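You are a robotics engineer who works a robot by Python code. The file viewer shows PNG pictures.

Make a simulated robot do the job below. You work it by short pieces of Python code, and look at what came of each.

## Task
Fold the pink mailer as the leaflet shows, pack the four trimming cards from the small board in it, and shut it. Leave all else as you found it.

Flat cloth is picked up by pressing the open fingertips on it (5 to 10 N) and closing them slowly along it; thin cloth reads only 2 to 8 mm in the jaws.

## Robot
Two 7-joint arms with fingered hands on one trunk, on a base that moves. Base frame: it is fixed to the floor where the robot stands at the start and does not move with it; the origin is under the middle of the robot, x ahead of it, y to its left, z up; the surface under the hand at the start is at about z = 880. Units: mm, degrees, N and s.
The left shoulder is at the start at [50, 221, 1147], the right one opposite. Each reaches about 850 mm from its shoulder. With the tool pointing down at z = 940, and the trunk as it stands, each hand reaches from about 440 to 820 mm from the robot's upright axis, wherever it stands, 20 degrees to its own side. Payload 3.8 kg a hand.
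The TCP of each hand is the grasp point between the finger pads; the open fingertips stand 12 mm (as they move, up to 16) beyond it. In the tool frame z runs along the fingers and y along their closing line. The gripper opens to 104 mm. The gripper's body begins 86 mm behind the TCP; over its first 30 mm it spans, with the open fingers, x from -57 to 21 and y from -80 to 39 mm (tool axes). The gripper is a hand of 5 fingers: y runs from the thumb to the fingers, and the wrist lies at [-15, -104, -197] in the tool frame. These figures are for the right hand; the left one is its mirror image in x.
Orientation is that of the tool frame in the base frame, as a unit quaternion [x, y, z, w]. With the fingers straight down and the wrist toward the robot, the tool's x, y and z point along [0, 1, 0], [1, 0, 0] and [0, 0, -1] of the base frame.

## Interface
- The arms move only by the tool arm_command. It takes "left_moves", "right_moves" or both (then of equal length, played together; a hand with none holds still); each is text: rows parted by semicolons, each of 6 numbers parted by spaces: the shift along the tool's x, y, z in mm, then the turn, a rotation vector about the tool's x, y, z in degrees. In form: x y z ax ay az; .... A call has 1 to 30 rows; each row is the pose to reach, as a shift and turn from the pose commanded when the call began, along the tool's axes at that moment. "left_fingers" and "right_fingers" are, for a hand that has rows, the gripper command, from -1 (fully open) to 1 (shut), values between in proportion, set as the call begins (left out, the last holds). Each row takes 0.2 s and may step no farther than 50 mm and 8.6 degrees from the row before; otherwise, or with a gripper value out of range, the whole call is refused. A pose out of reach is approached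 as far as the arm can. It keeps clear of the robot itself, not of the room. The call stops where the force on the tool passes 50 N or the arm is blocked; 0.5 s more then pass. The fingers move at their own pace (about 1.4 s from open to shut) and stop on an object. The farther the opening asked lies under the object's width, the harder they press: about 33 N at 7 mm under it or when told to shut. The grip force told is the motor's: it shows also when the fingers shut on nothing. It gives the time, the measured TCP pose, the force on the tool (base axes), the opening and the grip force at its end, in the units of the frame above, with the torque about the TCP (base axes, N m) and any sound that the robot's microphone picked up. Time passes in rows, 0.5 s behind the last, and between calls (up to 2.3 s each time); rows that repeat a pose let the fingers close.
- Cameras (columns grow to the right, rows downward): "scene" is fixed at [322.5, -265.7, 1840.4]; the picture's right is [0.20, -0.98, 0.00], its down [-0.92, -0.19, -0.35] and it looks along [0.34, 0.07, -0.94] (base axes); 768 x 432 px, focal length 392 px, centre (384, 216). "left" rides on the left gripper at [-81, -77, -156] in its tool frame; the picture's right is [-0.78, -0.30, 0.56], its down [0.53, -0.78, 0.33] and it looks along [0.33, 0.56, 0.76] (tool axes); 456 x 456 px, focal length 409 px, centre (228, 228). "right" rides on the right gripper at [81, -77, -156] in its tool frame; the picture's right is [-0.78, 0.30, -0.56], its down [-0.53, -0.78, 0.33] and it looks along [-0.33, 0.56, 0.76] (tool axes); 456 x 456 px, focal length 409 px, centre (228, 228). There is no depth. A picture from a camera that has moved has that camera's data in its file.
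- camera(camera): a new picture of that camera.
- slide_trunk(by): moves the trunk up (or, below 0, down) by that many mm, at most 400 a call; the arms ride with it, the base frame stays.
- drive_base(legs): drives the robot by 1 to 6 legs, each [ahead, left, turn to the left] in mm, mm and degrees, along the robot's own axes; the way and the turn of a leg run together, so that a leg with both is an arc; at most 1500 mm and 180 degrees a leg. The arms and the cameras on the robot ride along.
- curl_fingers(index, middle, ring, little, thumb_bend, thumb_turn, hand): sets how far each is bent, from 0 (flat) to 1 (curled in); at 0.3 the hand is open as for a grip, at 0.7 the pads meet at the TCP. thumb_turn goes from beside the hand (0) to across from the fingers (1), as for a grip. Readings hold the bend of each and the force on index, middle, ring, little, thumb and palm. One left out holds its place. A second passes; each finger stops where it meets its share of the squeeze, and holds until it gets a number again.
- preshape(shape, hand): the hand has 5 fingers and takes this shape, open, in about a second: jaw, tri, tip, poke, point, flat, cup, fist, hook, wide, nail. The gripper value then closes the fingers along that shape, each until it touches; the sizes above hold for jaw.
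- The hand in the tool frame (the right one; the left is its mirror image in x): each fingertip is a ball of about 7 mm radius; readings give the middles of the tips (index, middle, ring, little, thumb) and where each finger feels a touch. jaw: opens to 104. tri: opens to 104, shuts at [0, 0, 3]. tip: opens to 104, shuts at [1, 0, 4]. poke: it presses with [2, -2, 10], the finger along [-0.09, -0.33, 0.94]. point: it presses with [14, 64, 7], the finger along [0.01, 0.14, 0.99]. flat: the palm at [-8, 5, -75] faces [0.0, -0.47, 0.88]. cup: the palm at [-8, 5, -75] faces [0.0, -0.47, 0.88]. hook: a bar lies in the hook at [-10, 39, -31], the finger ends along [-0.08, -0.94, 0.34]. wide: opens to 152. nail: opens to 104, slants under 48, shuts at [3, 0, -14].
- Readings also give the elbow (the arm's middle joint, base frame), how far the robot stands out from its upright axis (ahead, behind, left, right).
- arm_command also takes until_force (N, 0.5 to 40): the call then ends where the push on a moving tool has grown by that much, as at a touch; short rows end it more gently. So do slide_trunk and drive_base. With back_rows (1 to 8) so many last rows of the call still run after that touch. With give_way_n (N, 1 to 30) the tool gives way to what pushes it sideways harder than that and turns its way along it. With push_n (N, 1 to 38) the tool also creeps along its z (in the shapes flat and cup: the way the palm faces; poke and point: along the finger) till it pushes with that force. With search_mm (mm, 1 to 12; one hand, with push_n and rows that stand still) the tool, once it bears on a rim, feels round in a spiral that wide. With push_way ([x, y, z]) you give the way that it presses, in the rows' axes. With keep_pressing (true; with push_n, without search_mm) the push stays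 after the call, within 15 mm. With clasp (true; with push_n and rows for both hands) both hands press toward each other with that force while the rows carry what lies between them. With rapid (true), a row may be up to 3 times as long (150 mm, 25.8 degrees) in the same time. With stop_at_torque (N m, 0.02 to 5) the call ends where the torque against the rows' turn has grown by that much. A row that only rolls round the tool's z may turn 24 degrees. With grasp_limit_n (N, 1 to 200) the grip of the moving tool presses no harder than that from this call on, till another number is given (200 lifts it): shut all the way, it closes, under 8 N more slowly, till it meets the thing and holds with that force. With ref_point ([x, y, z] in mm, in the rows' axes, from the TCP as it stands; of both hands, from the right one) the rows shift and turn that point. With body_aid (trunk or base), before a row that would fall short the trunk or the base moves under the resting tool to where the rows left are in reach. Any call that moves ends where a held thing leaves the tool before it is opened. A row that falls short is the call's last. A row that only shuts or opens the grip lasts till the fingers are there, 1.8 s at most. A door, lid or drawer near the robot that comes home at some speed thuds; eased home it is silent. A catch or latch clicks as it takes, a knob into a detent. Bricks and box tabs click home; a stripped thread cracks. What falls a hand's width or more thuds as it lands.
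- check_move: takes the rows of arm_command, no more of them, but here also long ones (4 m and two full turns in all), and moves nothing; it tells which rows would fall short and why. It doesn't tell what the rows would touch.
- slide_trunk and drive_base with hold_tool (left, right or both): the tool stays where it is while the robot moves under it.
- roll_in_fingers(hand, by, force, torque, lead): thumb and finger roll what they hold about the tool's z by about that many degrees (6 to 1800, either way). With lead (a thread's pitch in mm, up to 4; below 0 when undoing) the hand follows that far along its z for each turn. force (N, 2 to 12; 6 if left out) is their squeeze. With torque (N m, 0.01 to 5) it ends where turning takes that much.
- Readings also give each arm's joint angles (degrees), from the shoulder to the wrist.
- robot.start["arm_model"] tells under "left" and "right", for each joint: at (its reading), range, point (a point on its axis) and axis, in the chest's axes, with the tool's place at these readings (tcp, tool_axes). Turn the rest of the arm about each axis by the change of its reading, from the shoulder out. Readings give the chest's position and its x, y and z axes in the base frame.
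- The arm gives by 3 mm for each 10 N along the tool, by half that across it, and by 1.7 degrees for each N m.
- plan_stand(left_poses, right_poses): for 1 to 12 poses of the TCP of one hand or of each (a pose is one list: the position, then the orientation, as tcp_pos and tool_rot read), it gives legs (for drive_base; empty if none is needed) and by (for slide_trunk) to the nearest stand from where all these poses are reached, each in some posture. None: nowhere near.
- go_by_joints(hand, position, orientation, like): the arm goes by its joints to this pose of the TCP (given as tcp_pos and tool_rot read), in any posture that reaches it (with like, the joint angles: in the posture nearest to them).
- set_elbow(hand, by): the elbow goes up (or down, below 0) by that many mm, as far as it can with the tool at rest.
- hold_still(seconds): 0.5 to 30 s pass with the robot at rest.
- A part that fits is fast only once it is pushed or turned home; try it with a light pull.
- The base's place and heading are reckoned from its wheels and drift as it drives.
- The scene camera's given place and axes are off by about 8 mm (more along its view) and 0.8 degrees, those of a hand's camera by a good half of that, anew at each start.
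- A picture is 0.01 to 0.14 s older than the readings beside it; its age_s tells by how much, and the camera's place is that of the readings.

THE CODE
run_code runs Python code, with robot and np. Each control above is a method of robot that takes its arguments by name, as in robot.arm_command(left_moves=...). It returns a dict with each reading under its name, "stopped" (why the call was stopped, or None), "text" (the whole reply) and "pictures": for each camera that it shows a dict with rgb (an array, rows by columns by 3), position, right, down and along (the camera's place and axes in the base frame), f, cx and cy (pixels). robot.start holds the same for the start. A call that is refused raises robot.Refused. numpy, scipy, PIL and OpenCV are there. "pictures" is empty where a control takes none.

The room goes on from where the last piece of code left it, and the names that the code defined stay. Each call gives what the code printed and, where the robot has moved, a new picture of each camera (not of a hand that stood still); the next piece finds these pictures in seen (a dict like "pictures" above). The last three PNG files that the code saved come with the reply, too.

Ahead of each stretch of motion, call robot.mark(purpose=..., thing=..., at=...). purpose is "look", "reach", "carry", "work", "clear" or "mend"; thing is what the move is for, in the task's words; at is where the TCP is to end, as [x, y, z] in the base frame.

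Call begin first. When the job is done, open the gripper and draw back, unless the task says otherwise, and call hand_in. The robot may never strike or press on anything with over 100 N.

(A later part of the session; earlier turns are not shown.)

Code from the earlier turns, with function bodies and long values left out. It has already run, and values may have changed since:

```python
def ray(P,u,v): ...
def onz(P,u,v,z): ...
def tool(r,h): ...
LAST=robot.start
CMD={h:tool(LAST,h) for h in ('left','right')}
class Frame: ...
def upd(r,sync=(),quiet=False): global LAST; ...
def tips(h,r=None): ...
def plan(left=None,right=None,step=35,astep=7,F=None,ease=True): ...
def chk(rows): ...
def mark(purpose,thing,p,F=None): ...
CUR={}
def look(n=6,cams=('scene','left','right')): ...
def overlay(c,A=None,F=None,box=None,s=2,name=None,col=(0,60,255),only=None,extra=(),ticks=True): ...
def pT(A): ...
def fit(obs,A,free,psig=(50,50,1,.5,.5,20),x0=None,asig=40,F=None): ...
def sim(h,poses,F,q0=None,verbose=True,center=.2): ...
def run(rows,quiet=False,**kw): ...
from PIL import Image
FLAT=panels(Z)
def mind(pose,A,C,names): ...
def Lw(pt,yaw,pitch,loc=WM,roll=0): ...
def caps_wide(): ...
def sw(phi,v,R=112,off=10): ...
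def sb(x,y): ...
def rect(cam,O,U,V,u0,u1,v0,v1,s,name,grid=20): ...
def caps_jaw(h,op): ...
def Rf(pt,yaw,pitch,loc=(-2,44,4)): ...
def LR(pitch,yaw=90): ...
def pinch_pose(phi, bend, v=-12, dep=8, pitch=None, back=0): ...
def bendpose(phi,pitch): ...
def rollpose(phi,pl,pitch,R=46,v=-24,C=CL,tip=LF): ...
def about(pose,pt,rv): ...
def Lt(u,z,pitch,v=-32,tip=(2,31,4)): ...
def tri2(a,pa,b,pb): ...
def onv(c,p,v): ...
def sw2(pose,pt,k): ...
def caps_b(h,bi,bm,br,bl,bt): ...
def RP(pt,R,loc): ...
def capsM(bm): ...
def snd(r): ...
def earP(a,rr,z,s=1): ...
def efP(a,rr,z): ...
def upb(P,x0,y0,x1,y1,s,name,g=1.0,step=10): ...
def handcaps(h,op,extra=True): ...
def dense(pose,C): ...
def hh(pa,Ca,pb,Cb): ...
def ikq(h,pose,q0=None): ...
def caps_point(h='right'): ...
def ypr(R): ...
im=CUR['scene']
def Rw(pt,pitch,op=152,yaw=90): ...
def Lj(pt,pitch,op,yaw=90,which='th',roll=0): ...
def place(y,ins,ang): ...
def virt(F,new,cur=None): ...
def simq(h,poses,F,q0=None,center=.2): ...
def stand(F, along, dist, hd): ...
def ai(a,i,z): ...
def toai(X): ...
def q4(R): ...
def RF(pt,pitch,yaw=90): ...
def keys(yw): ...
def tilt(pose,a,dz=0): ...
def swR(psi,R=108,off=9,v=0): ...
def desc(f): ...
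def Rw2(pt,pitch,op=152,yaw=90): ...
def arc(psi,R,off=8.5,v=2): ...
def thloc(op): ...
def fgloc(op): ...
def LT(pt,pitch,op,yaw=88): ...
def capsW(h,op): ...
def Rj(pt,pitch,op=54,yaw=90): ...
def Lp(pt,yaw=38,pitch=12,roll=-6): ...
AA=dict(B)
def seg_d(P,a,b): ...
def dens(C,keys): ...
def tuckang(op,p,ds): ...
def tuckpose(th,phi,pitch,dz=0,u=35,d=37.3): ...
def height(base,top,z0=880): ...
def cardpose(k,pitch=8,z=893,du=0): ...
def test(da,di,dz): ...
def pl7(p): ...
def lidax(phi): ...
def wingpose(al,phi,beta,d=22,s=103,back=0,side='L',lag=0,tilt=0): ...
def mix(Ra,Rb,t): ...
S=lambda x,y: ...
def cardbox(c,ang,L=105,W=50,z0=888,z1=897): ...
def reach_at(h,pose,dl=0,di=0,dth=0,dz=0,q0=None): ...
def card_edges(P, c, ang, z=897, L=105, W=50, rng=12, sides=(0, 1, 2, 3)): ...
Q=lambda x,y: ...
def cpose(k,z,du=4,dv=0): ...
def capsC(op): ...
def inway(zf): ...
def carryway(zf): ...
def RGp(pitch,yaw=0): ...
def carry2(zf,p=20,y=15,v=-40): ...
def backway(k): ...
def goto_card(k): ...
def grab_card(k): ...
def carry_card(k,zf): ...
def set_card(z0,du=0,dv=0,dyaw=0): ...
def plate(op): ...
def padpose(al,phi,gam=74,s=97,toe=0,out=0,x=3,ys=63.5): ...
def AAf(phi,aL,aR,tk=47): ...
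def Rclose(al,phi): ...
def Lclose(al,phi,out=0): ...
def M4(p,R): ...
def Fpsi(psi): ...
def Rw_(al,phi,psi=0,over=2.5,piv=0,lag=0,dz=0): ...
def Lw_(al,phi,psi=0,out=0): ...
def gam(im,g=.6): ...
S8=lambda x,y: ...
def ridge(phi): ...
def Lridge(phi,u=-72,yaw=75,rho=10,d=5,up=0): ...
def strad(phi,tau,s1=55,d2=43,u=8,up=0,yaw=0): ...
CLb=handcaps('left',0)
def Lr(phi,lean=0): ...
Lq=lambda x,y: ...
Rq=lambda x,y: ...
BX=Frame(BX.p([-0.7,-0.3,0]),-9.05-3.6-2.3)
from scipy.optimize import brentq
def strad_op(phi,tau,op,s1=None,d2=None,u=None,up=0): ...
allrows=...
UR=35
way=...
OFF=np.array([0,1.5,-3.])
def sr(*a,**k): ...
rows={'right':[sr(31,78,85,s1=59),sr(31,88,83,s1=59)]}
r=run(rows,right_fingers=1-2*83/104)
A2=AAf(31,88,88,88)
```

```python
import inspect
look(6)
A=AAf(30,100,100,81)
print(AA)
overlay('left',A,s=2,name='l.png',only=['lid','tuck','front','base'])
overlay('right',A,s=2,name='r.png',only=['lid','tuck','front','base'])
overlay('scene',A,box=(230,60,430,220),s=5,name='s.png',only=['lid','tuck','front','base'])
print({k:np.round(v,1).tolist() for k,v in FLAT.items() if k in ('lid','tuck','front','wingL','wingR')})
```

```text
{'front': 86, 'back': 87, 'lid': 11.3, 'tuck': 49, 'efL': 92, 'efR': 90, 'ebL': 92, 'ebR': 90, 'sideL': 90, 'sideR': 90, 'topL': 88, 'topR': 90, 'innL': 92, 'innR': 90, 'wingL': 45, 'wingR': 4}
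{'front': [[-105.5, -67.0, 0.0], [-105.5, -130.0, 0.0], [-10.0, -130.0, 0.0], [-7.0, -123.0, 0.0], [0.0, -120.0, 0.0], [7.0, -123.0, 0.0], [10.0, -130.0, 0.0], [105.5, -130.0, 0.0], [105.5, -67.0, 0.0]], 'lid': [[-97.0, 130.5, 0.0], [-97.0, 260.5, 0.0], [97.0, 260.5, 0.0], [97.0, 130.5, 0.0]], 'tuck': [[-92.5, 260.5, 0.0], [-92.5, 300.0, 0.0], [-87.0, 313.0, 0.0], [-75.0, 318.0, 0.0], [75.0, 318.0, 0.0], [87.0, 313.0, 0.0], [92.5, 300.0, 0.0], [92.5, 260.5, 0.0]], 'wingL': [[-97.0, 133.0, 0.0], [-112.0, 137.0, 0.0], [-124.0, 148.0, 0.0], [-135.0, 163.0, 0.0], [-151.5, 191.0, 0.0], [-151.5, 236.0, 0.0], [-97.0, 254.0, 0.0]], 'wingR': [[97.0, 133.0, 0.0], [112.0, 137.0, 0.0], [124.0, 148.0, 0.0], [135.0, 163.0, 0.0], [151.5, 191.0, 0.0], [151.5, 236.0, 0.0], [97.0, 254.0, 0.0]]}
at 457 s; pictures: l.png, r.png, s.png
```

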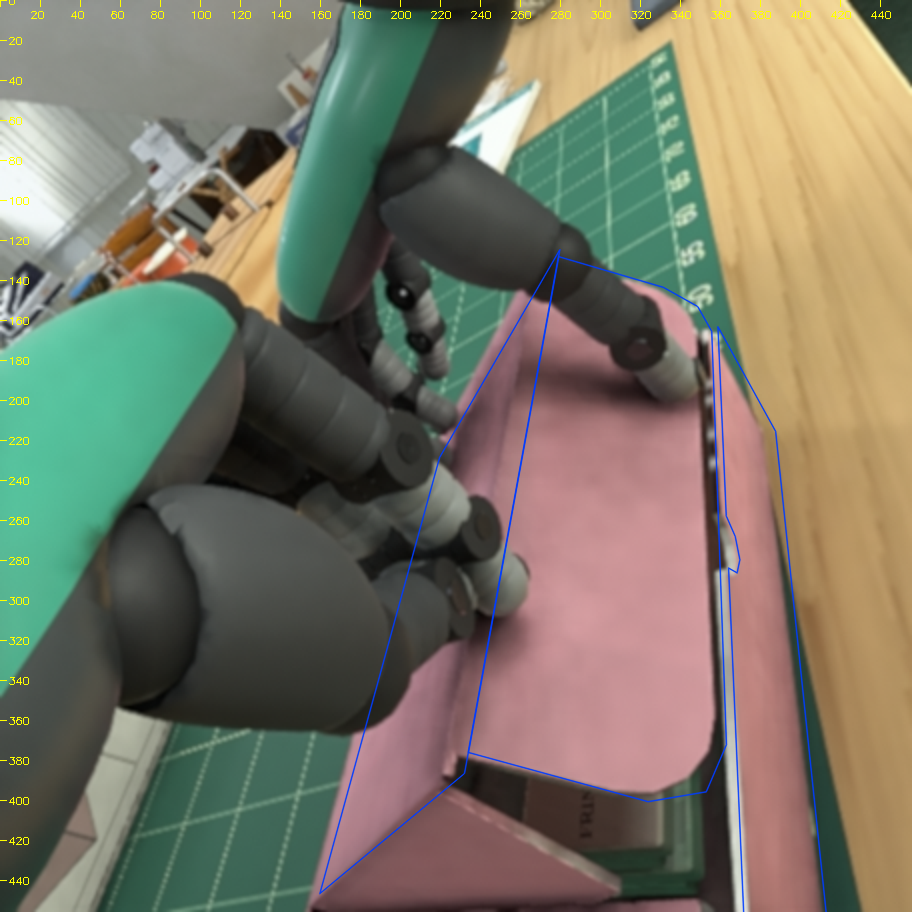

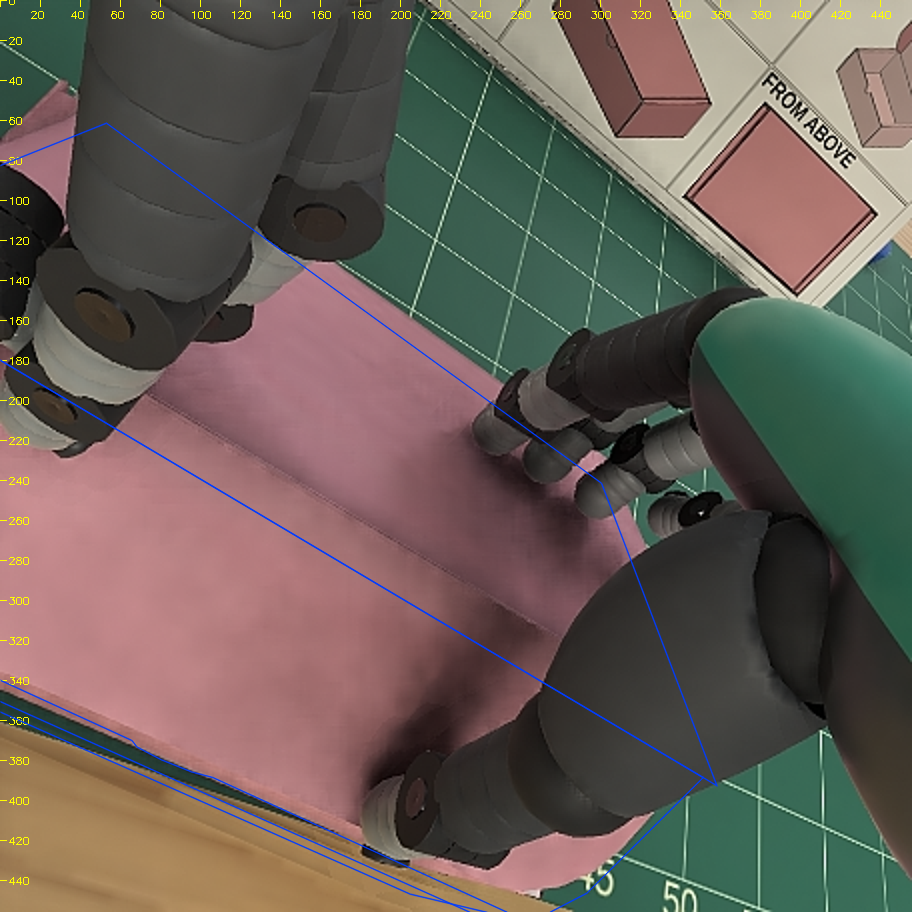

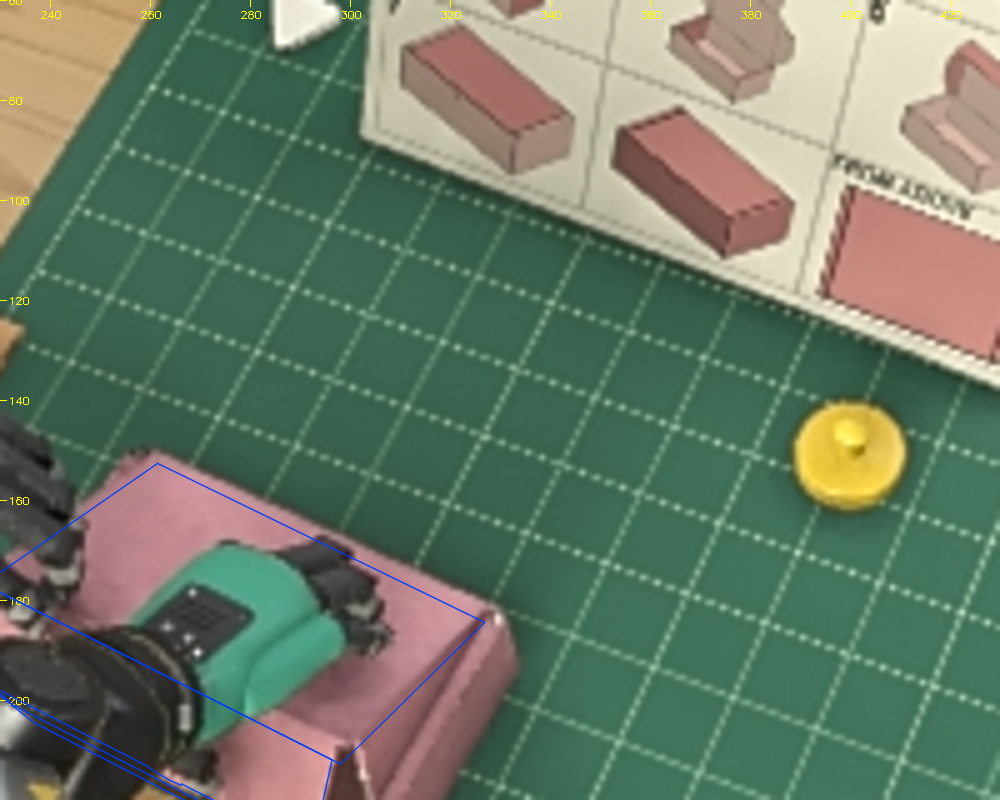

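```python
overlay('left',None,box=(200,300,440,456),s=5,name='l.png')
overlay('left',None,box=(230,110,420,320),s=5,name='l2.png')
overlay('scene',None,box=(200,130,360,260),s=6,name='s.png')
```

```text
at 457 s; pictures: l.png, l2.png, s.png
```

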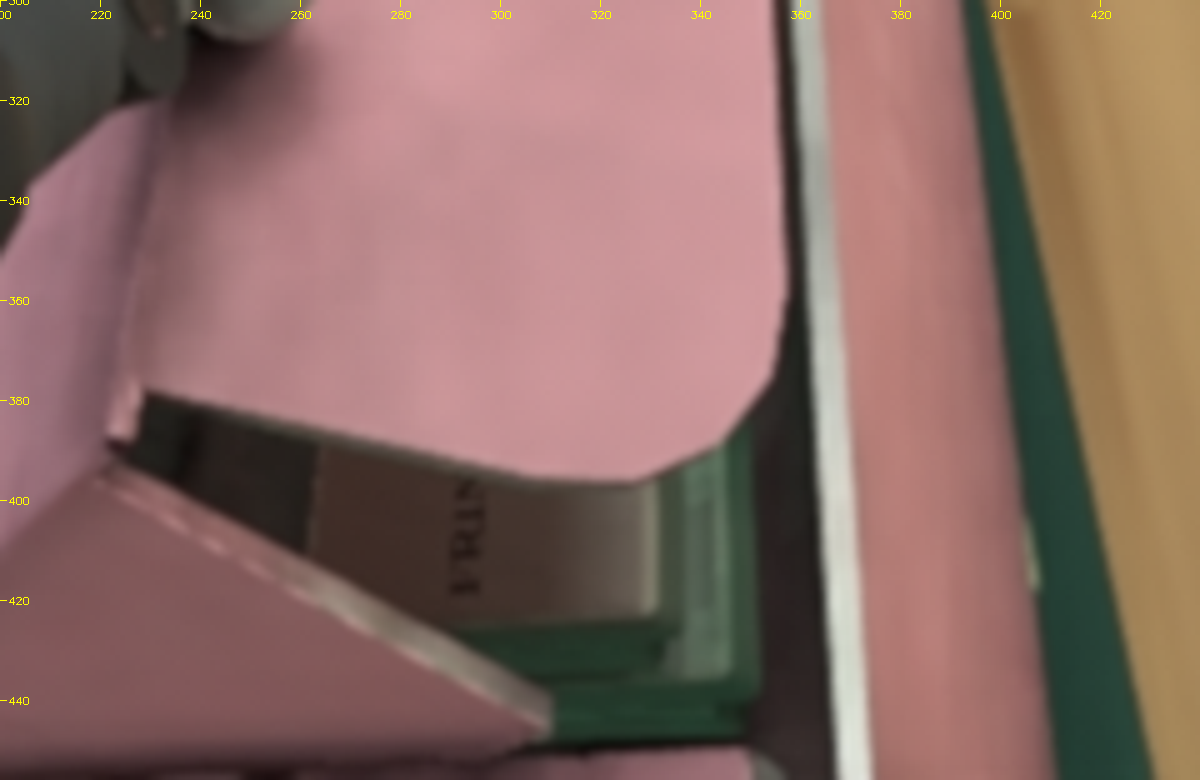

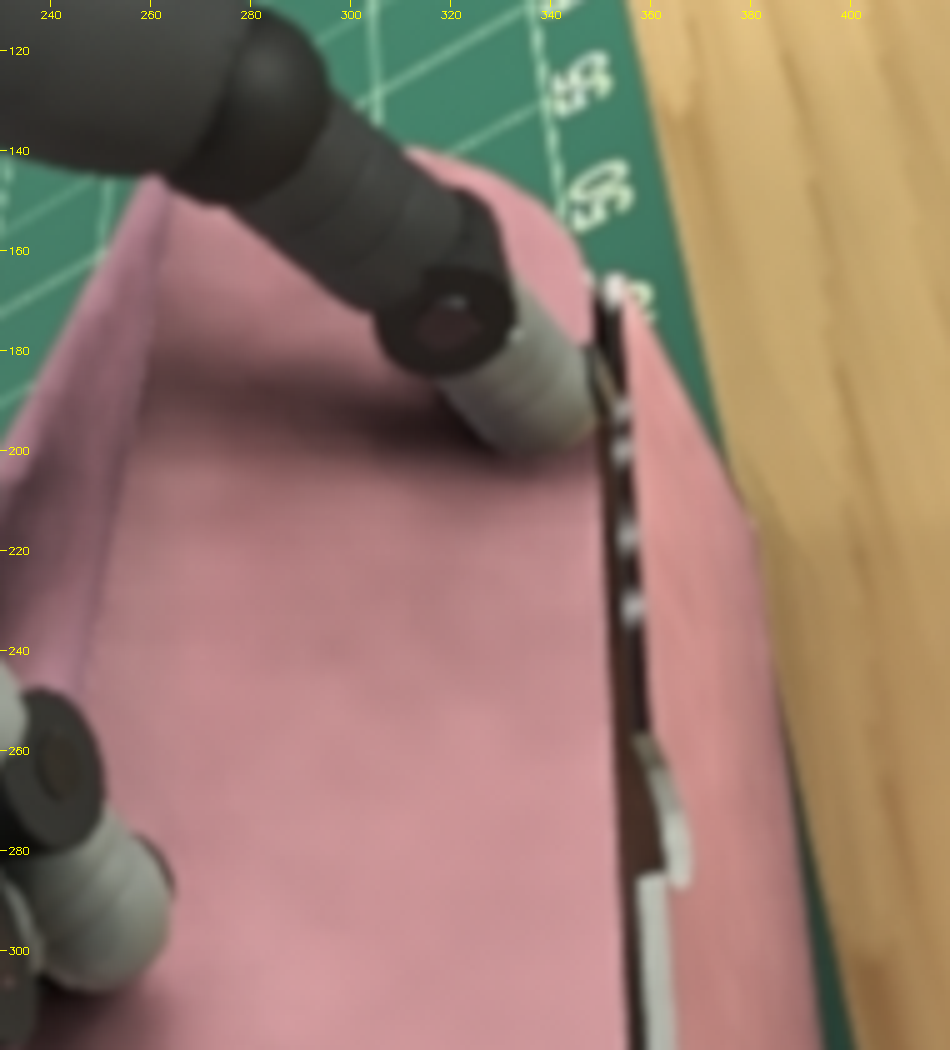

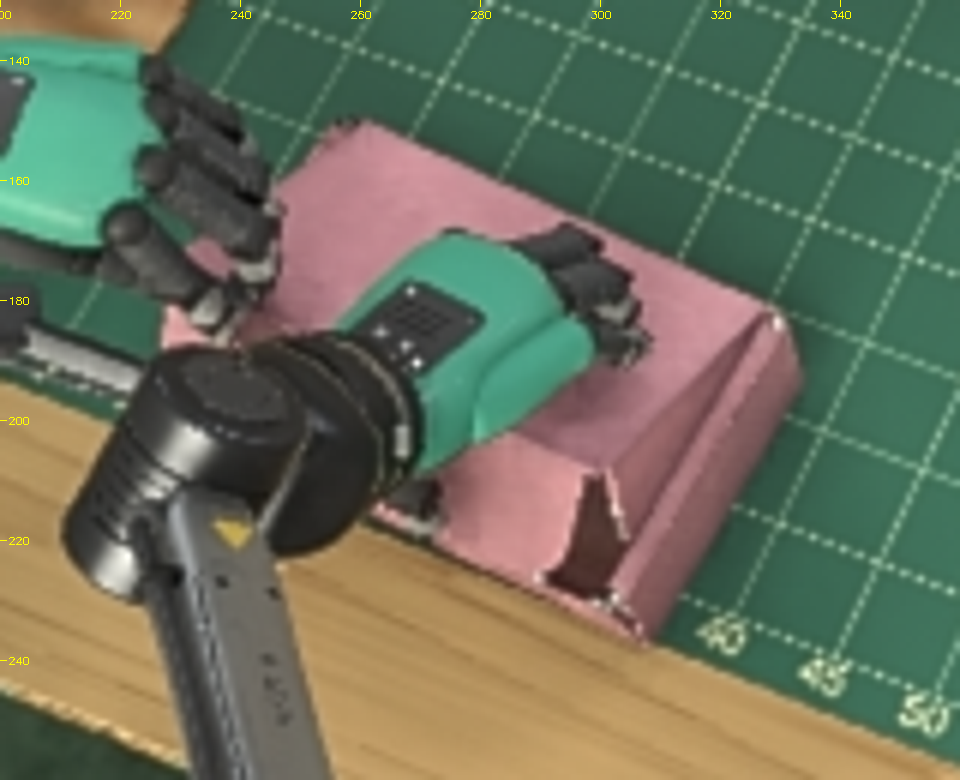

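```python
obs=[('left',(229,378),'tuck',(-92.5,260.5,-3)),
('left',(357,358),'tuck',(-75,318,-3),(75,318,-3)),('left',(350,205),'tuck',(-75,318,-3),(75,318,-3)),
('left',(300,394.5),'tuck',(-92.5,260.5,-3),(-92.5,300,-3)),
('left',(247,240),'tuck',(-92.5,260.5,-3),(92.5,260.5,-3)),
('left',(364,300),'front',(-100,-130,-3),(100,-130,-3)),('left',(374,455),'front',(-100,-130,-3),(100,-130,-3)),
('left',(358,300),'front',(-100,-130,0),(100,-130,0)),('left',(367,455),'front',(-100,-130,0),(100,-130,0)),
('left',(392,300),'front',(-100,-67,-3),(100,-67,-3)),('left',(411,455),'front',(-100,-67,-3),(100,-67,-3)),
('left',(380.5,213),'front',(105.5,-67,-3)),('left',(363,285),'front',(-10,-130,-3)),('left',(355,165),'front',(105.5,-130,-3)),
('left',(221,388),'lid',(-97,260.5,-3)),
('scene',(260.7,150),'lid',(-97,130.5,-3)),('scene',(327,180.8),'lid',(97,130.5,-3)),('scene',(301,209),'lid',(97,260.5,-3))]
G,B=fit(obs,AAf(30,100,100,81),['lid','tuck','front'],asig=10)
print(B, 180-B['back']-B['lid'])
T=pT(B)
for n,p in [('tuck',(0,318,-3)),('tuck',(0,318,0)),('front',(0,-130,0)),('front',(0,-130,-3)),('lid',(0,260.5,0)),('lid',(0,260.5,-3))]:
    X=G.p((T[n]@np.r_[p,1])[:3]); print(n,p,(BX.R.T@(X-BX.O)).round(1) if True else 0,(T[n]@np.r_[p,1])[:3].round(1))
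overlay('left',B,F=G,s=2,name='l.png',only=['lid','tuck','front','base'])
overlay('right',B,F=G,s=2,name='r.png',only=['lid','tuck','front','base'])
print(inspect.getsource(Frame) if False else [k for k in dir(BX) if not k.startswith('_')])
```

```text
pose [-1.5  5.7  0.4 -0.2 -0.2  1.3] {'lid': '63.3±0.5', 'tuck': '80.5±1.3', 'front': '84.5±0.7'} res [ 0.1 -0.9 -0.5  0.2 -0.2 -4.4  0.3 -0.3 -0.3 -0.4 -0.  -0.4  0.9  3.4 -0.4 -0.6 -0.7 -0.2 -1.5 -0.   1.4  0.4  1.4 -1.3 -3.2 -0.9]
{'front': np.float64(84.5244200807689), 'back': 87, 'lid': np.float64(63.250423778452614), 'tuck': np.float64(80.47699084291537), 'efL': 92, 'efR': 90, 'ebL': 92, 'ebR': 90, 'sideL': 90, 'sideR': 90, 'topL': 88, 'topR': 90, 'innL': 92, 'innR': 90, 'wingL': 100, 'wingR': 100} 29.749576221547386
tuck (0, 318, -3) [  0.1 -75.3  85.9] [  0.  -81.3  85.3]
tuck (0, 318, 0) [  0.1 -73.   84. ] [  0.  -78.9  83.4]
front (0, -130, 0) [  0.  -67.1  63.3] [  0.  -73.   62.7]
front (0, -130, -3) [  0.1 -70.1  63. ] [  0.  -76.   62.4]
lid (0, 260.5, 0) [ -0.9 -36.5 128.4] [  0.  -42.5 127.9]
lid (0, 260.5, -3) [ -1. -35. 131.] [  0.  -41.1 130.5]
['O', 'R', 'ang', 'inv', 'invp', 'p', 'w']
at 457 s; pictures: l.png, r.png
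```

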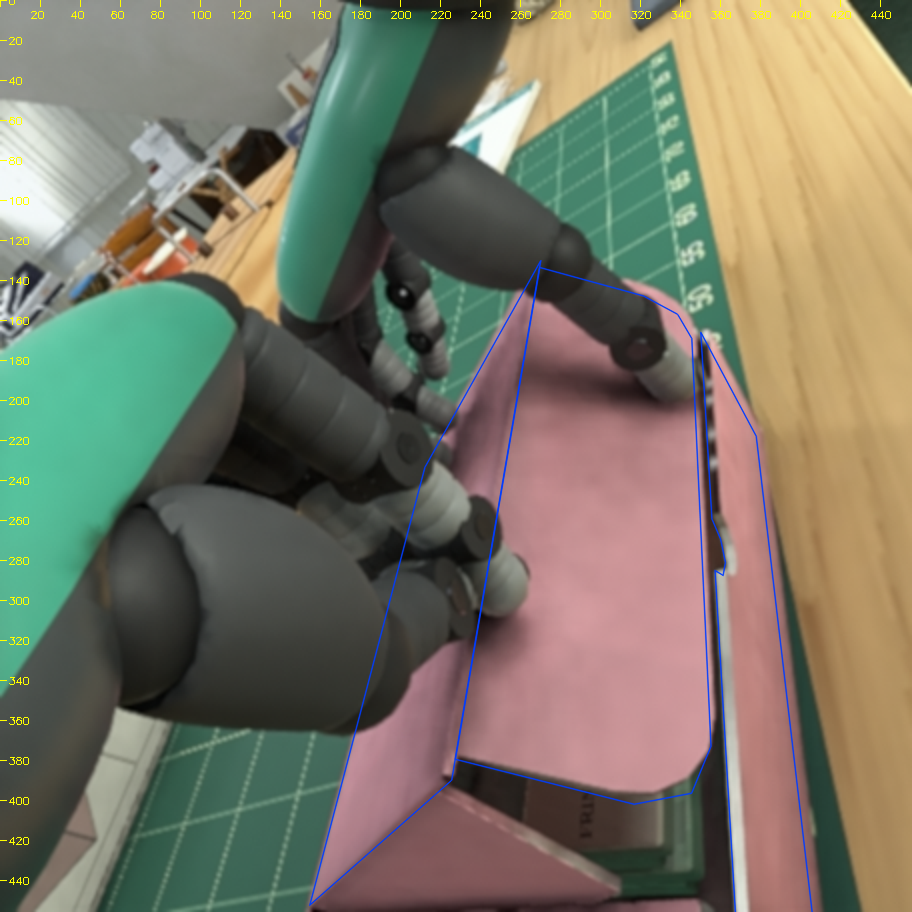

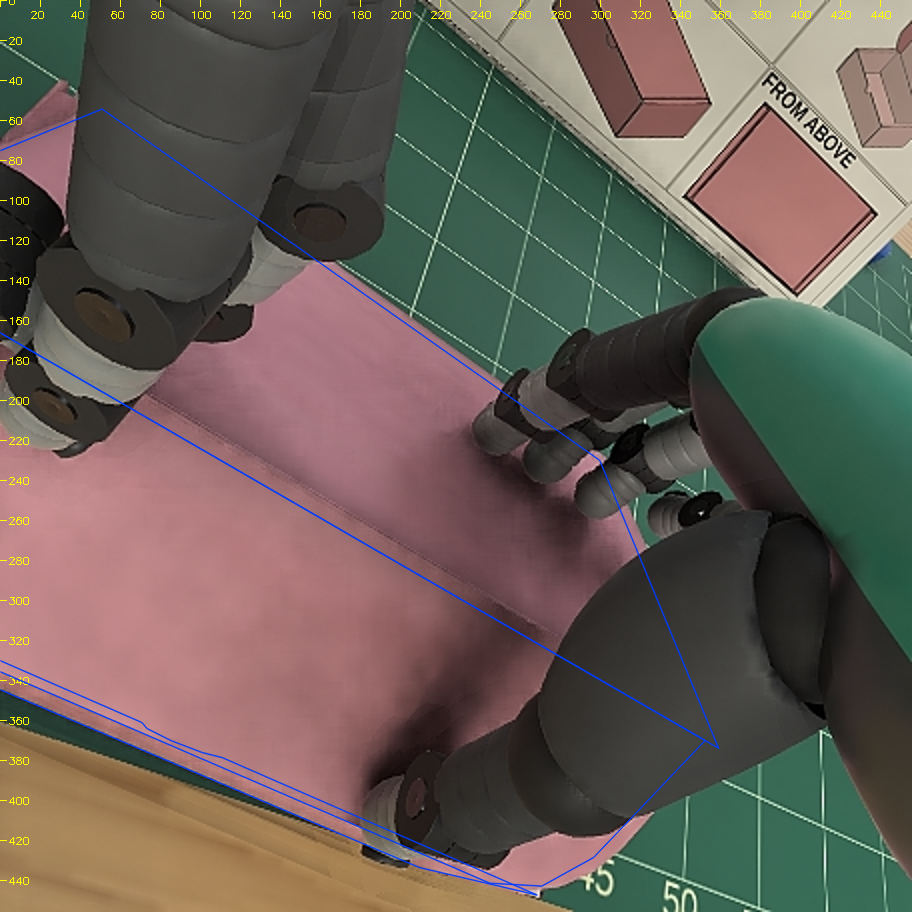

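```python
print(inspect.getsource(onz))
def onzG(c,pix,z,G):
    P=CUR[c]; o=G.invp(P['position']); d=G.R.T@ray(P,*pix); t=(z-o[2])/d[2]; return (o+t*d).round(1)
for pix,zs in [((331,421),(36,)),((336,425),(27,36)),((332,433),(27,18)),((352,436),(18,9,27)),((349,446),(9,0))]:
    for z in zs: print(pix,z,onzG('left',pix,z,G))
im=gam(CUR['left']['rgb'][370:456,250:390]); Image.fromarray(im).resize((140*7,86*7),Image.BICUBIC).save('l.png')
print(G.invp(CUR['left']['position']))
```

```text
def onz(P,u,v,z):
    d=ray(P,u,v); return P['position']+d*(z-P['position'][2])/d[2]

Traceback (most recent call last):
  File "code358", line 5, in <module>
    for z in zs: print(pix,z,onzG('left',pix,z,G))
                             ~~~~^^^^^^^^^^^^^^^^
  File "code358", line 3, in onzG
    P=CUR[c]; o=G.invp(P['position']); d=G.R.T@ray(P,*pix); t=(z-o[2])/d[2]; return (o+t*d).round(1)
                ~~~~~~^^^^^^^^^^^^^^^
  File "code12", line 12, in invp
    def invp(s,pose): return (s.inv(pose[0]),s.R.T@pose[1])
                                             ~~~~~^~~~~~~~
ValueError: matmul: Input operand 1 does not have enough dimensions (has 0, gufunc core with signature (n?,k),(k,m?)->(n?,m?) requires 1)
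at 457 s; pictures: none, as the robot has not moved
```

```python
def onzG(c,pix,z,G):
    P=CUR[c]; o=G.inv(P['position']); d=G.R.T@ray(P,*pix); t=(z-o[2])/d[2]; return (o+t*d).round(1)
for pix,zs in [((331,421),(36,)),((336,425),(27,36)),((332,433),(27,18)),((352,436),(18,9,27)),((349,446),(9,0))]:
    for z in zs: print(pix,z,onzG('left',pix,z,G))
im=gam(CUR['left']['rgb'][370:456,250:390]); Image.fromarray(im).resize((140*7,86*7),Image.BICUBIC).save('l.png')
print(G.inv(CUR['left']['position']))
```

```text
(331, 421) 36 [-76.  -40.4  36. ]
(336, 425) 27 [-74.9 -38.7  27. ]
(336, 425) 36 [-78.4 -43.5  36. ]
(332, 433) 27 [-79.1 -36.1  27. ]
(332, 433) 18 [-75.7 -31.1  18. ]
(352, 436) 18 [-78.1 -43.9  18. ]
(352, 436) 9 [-74.9 -39.5   9. ]
(352, 436) 27 [-81.4 -48.3  27. ]
(349, 446) 9 [-80.3 -37.3   9. ]
(349, 446) 0 [-77.3 -32.8  -0. ]
[-163.26 -159.14  252.25]
at 457 s; pictures: l.png
```

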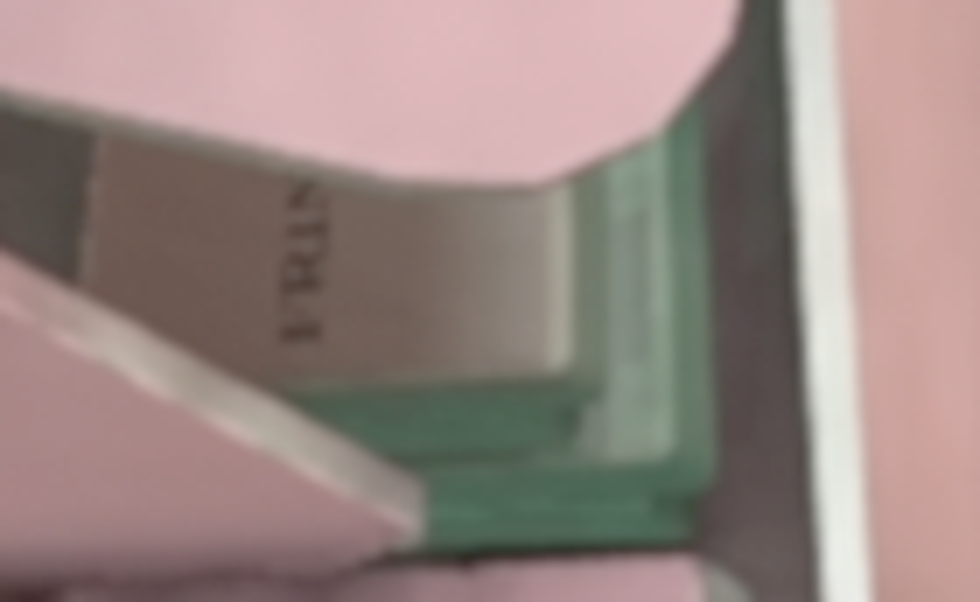

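```python
BXold=BX
BX=Frame(np.r_[G.O[:2],BXold.O[2]],BXold.ang+1.3) 
print(BX.R.round(3),G.R.round(3),BX.O,G.O)
print(BX.inv(tool(LAST,'right')[0]),[BX.inv(t).round(1) for t in tips('right')])
```

```text
[[-0.24  0.97  0.  ]
 [-0.97 -0.24  0.  ]
 [ 0.    0.    1.  ]] [[-0.23  0.97  0.  ]
 [-0.97 -0.23  0.  ]
 [ 0.   -0.    1.  ]] [655.77  63.6  881.38] [655.77  63.6  881.73]
[ 34.59 -31.81 104.02] [array([ 29.9,  18.9, 100.3]), array([ 46.6,  18.5, 101.2]), array([ 62.8,  15.6, 104.6]), array([ 77.3,  11.5, 117.7]), array([ 34.2, -82.1,  99.4])]
at 457 s; pictures: none, as the robot has not moved
```

```python
mark('work','tuck of the pink mailer',(34.6,-31.8,104))
r=robot.curl_fingers(thumb_bend=0.49,hand='right'); upd(r)
print([BX.inv(t).round(1) for t in tips('right')], r['right_bend'], r['right_finger forces'])
look(4)
A=AAf(30,100,100,100); A['front']=85
overlay('left',A,s=2,name='l.png',only=['lid','tuck','front','base'])
overlay('scene',A,box=(200,130,360,260),s=5,name='s.png',only=['lid','tuck','front','base'])
```

```text
t 458.3 stopped: None | chest z 1175.1 | robot [136.3, 332.0, -14.7]
   left_mean force [-0.05, -0.06, 0.16]
   right_mean force [-0.7, 0.54, 1.81]
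   right_touch [[6.0, 47.3, 8.6], None, None, None, [1.0, -38.4, 7.5]]
  left tcp(box) [-61.7 -47.7 140.8] err [-0.3  0.2 -0.7] 0.7 F(box) [0.5 0.4 0.5] T [-0.01  0.04 -0.01] open 0.0 ff [0.1, 0.0, 0.0, 0.1, 0.0, 0.0]
     q [62, 25, -47, 96, 79, -61, -21] tips [[-59, -56, 139], [-61, -36, 138], [-66, -21, 142], [-73, -6, 154], [-60, -47, 142]]
  right tcp(box) [ 35.1 -30.6 105.2] err [-0.7 -2.   3. ] 0.5 F(box) [ 0.3 -1.2  1.7] T [0.04 0.01 0.  ] open 79.0 ff [2.0, 0.4, 0.0, 0.0, 2.2, 0.0]
     q [-43, 136, 45, 113, 71, -50, 76] tips [[30, 20, 101], [47, 20, 102], [63, 17, 106], [78, 13, 119], [35, -75, 101]]
[array([ 30.4,  20.1, 101.4]), array([ 47.1,  19.7, 102.4]), array([ 63.3,  16.8, 105.8]), array([ 77.8,  12.7, 118.9]), array([ 34.8, -75. , 101.3])] [0.37, 0.36, 0.39, 0.42, 0.43, 0.99] [2.0, 0.4, 0.0, 0.0, 2.2, 0.0]
at 458 s; pictures: scene, right, l.png, s.png
```

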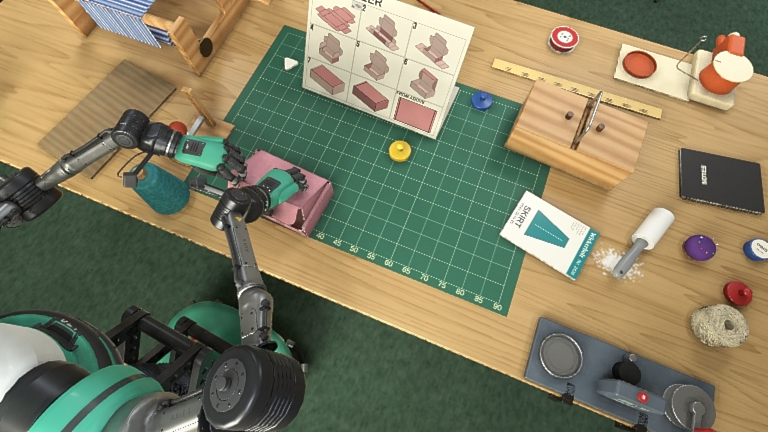

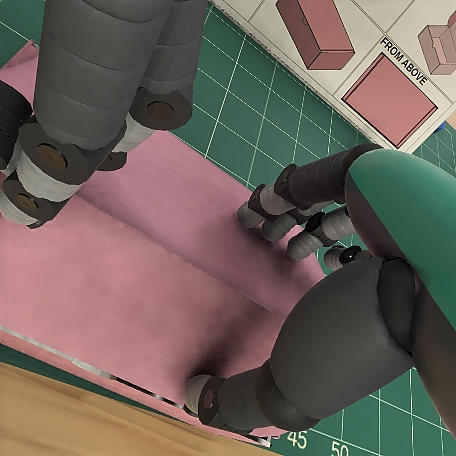

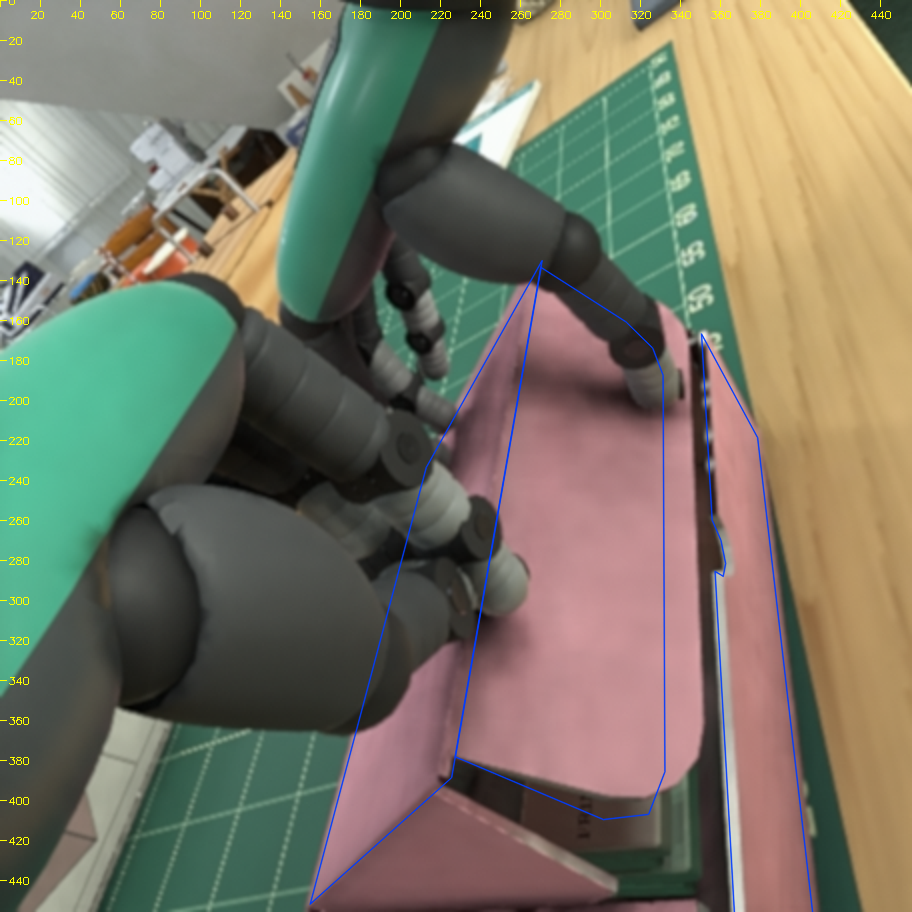

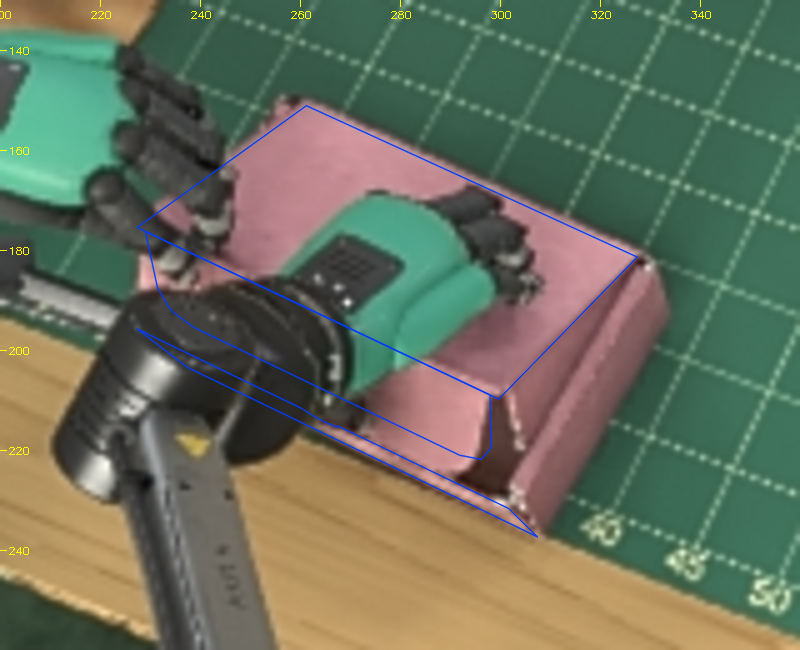

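```python
r=robot.curl_fingers(thumb_bend=0.57,hand='right'); upd(r)
print([BX.inv(t).round(1) for t in tips('right')], r['right_bend'], r['right_finger forces'],r['right_gripper_force'])
look(4)
A=AAf(30,100,100,100); A['front']=85
overlay('left',A,s=2,name='l.png',only=['lid','tuck','front','base'])
overlay('scene',A,box=(200,130,360,260),s=5,name='s.png',only=['lid','tuck','front','base'])
```

```text
t 459.2 stopped: None | chest z 1175.1 | robot [136.3, 332.0, -14.7]
   left_mean force [-0.05, 0.2, 0.08]
   right_mean force [-1.66, 0.74, 2.31]
   right_touch [[5.9, 47.2, 9.3], [-11.0, 47.6, 7.9], None, None, [2.7, -30.8, 7.0]]
  left tcp(box) [-64.2 -47.7 141.7] err [-2.8  0.2  0.2] 0.7 F(box) [ 0.  -0.6  0.2] T [-0.01 -0.    0.01] open 0.0 ff [0.1, 0.0, 0.1, 0.1, 0.0, 0.1]
     q [62, 25, -47, 96, 79, -61, -21] tips [[-61, -56, 140], [-63, -36, 139], [-69, -21, 142], [-76, -6, 155], [-63, -47, 143]]
  right tcp(box) [ 35.4 -30.8 105.4] err [-0.5 -2.1  3.2] 0.5 F(box) [-0.2 -1.3  2.2] T [ 0.06 -0.02  0.02] open 71.2 ff [2.7, 0.4, 0.1, 0.0, 3.5, 0.0]
     q [-43, 136, 45, 113, 71, -50, 76] tips [[31, 20, 102], [47, 20, 103], [64, 17, 106], [78, 14, 121], [33, -66, 100]]
[array([ 30.7,  19.9, 101.7]), array([ 47.4,  19.6, 102.7]), array([ 63.5,  16.7, 106.1]), array([ 78.1,  14.1, 121.1]), array([ 33.1, -66.4,  99.9])] [0.37, 0.36, 0.39, 0.42, 0.43, 0.99] [2.7, 0.4, 0.1, 0.0, 3.5, 0.0] 3.3
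at 459 s; pictures: scene, right, l.png, s.png
```

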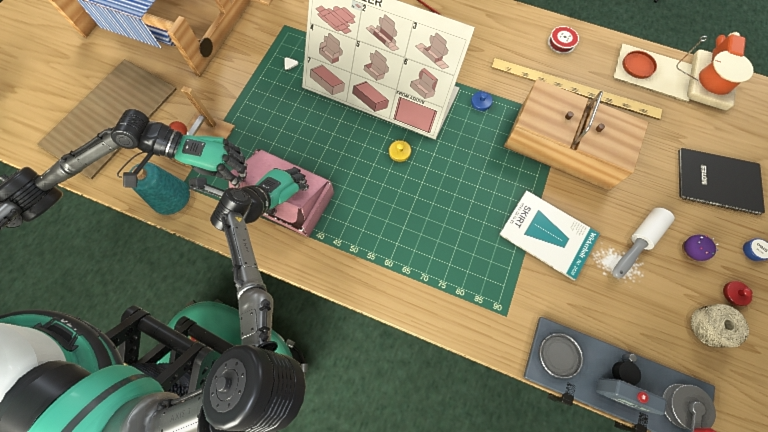

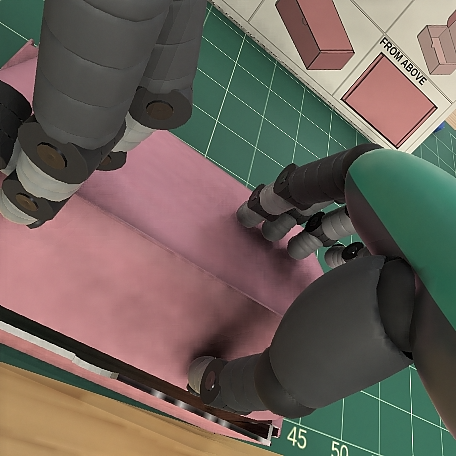

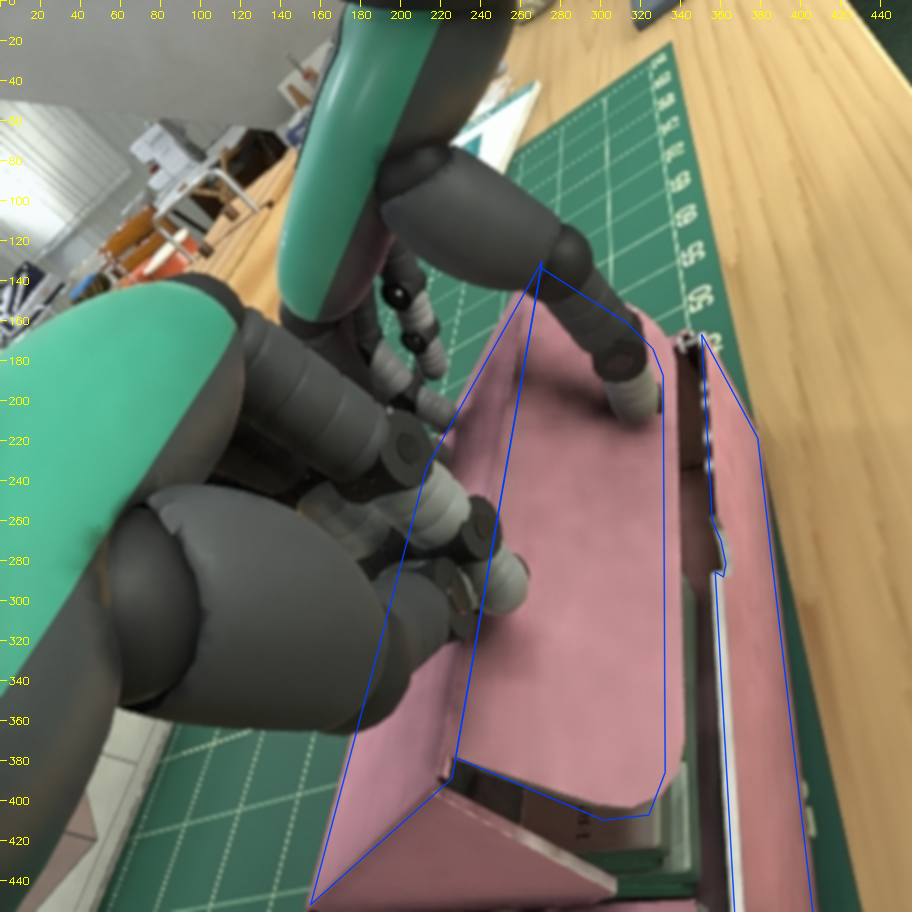

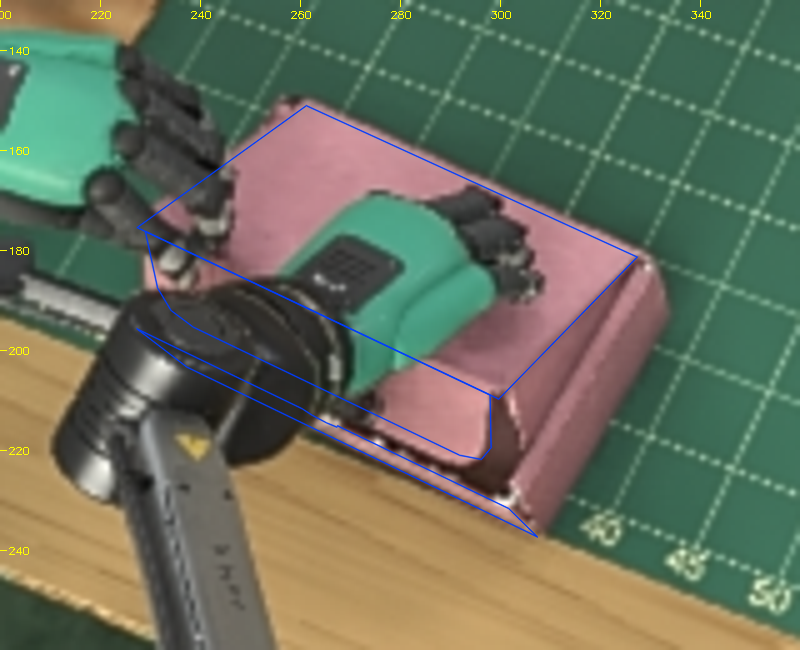

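```python
print(LAST['time_s'])
overlay('left',None,box=(200,150,440,456),s=4,name='l.png')
obs=[('left',(228.5,378.5),'tuck',(-92.5,260.5,-3)),
('left',(342,360),'tuck',(-75,318,-3),(75,318,-3)),('left',(338.5,205),'tuck',(-75,318,-3),(75,318,-3)),
('left',(280,395.5),'tuck',(-92.5,260.5,-3),(-92.5,300,-3)),
('left',(247,240),'tuck',(-92.5,260.5,-3),(92.5,260.5,-3)),
('left',(363.5,300),'front',(-100,-130,-3),(100,-130,-3)),('left',(373.5,455),'front',(-100,-130,-3),(100,-130,-3)),
('left',(357.5,300),'front',(-100,-130,0),(100,-130,0)),('left',(366.5,455),'front',(-100,-130,0),(100,-130,0)),
('left',(391.5,300),'front',(-100,-67,-3),(100,-67,-3)),('left',(410.5,455),'front',(-100,-67,-3),(100,-67,-3)),
('left',(380,213),'front',(105.5,-67,-3)),('left',(362.5,285),'front',(-10,-130,-3)),('left',(354.5,165),'front',(105.5,-130,-3)),
('left',(221,388),'lid',(-97,260.5,-3)),
('scene',(260.7,150),'lid',(-97,130.5,-3)),('scene',(327,180.8),'lid',(97,130.5,-3)),('scene',(301,209),'lid',(97,260.5,-3))]
G,B=fit(obs,A,['lid','tuck','front'],asig=10)
print(180-B['back']-B['lid'])
for ph in (30,27,25,23,21,20,18):
    T=pT({**B,'lid':180-B['back']-ph}); print(ph,(T['tuck']@[0,318,-3,1])[:3].round(1),(T['front']@[0,-130,0,1])[:3].round(1))
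```

```text
459.2
pose [ 0.2  0.2  0.6 -0.2 -0.3  0. ] {'lid': '63.1±0.5', 'tuck': '94.4±1.1', 'front': '84.6±0.7'} res [ 0.8 -0.9 -0.2  0.  -0.2 -4.6  0.3 -0.2 -0.3 -0.4 -0.2 -0.5  1.2  3.4 -0.4 -0.5 -0.6 -0.1 -2.5 -0.1  1.6  0.1  1.5 -1.6 -3.1 -1.5]
29.936864641284124
30 [  0.  -69.8  77.9] [  0.  -72.9  62.7]
27 [  0.  -70.4  70.5] [  0.  -72.9  62.7]
25 [  0.  -70.5  65.6] [  0.  -72.9  62.7]
23 [  0.  -70.5  60.7] [  0.  -72.9  62.7]
21 [  0.  -70.4  55.8] [  0.  -72.9  62.7]
20 [  0.  -70.2  53.3] [  0.  -72.9  62.7]
18 [  0.  -69.8  48.4] [  0.  -72.9  62.7]
at 459 s; pictures: l.png
```

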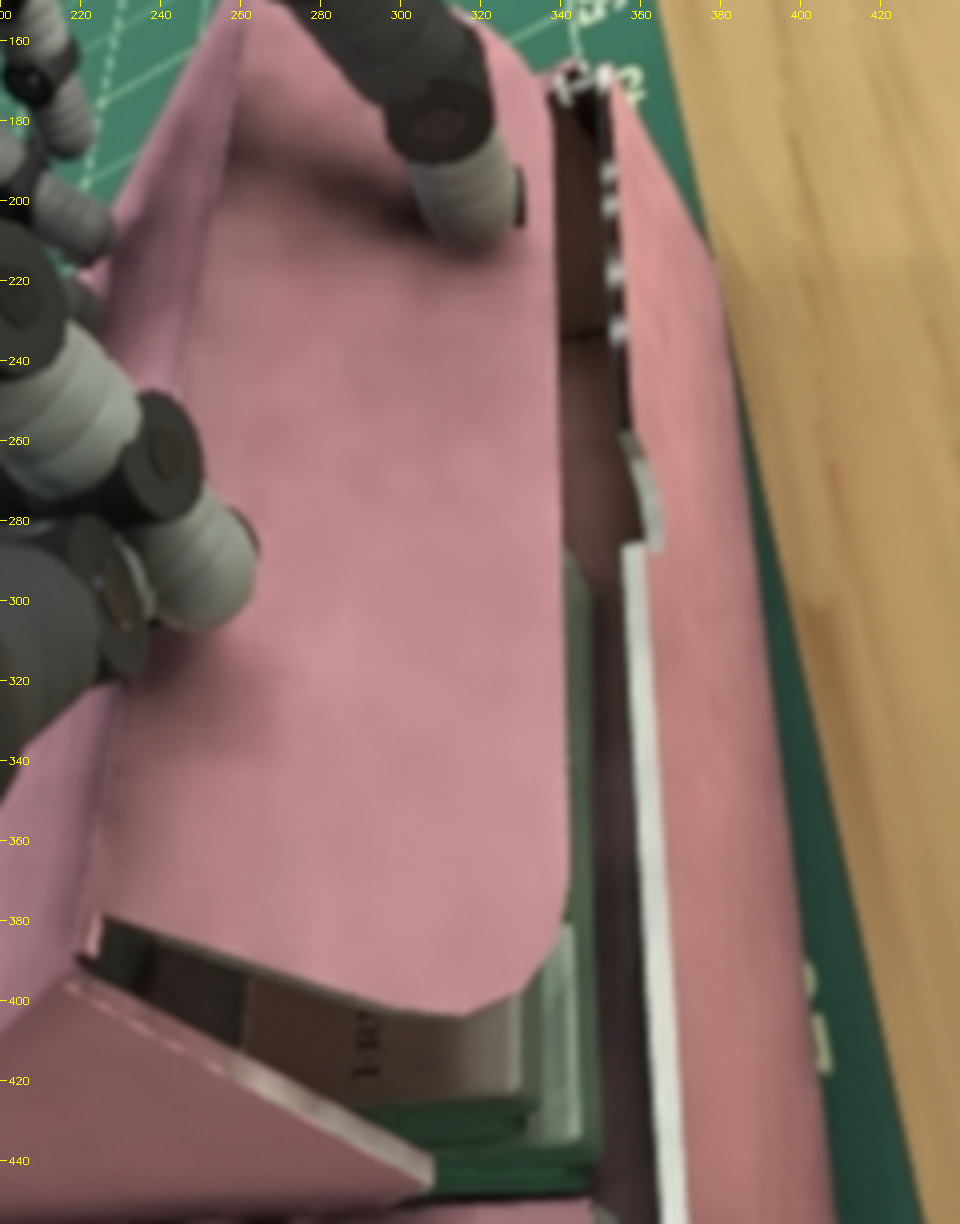

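```python
r=robot.curl_fingers(thumb_bend=0.64,hand='right'); upd(r)
print([BX.inv(t).round(1) for t in tips('right')], r['right_bend'], r['right_finger forces'],r['right_gripper_force'])
look(4)
A=AAf(30,100,100,100); A['front']=85
overlay('left',A,box=(200,150,440,456),s=4,name='l.png',only=['lid','tuck','front','base'])
overlay('scene',A,box=(200,130,360,260),s=5,name='s.png',only=['lid','tuck','front','base'])
```

```text
t 460.2 stopped: None | chest z 1175.1 | robot [136.3, 332.0, -14.7]
   left_mean force [-0.04, -0.02, 0.46]
   right_mean force [-0.96, 0.28, 2.29]
   right_touch [[6.1, 47.5, 9.2], [-11.0, 47.6, 9.3], None, None, [2.1, -30.5, 6.6]]
  left tcp(box) [-64.2 -47.7 141.7] err [-2.8  0.2  0.2] 0.7 F(box) [ 1.  -0.4  0.6] T [0. 0. 0.] open 0.0 ff [0.0, 0.0, 0.1, 0.0, 0.0, 0.0]
     q [62, 25, -47, 96, 79, -61, -21] tips [[-61, -56, 140], [-63, -36, 139], [-69, -21, 142], [-76, -6, 155], [-63, -47, 143]]
  right tcp(box) [ 35.3 -30.9 105.3] err [-0.5 -2.2  3.1] 0.5 F(box) [-0.1 -1.8  2. ] T [ 0.07 -0.    0.04] open 70.5 ff [2.9, 0.5, 0.0, 0.0, 4.1, 0.0]
     q [-43, 136, 45, 113, 70, -50, 76] tips [[31, 20, 102], [47, 19, 103], [63, 17, 106], [78, 14, 121], [34, -65, 100]]
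[array([ 30.6,  19.8, 101.6]), array([ 47.3,  19.4, 102.6]), array([ 63.4,  16.5, 106. ]), array([ 78.,  14., 121.]), array([ 33.8, -65.5,  99.9])] [0.37, 0.36, 0.39, 0.42, 0.44, 0.99] [2.9, 0.5, 0.0, 0.0, 4.1, 0.0] 4.0
at 460 s; pictures: scene, l.png, s.png
```

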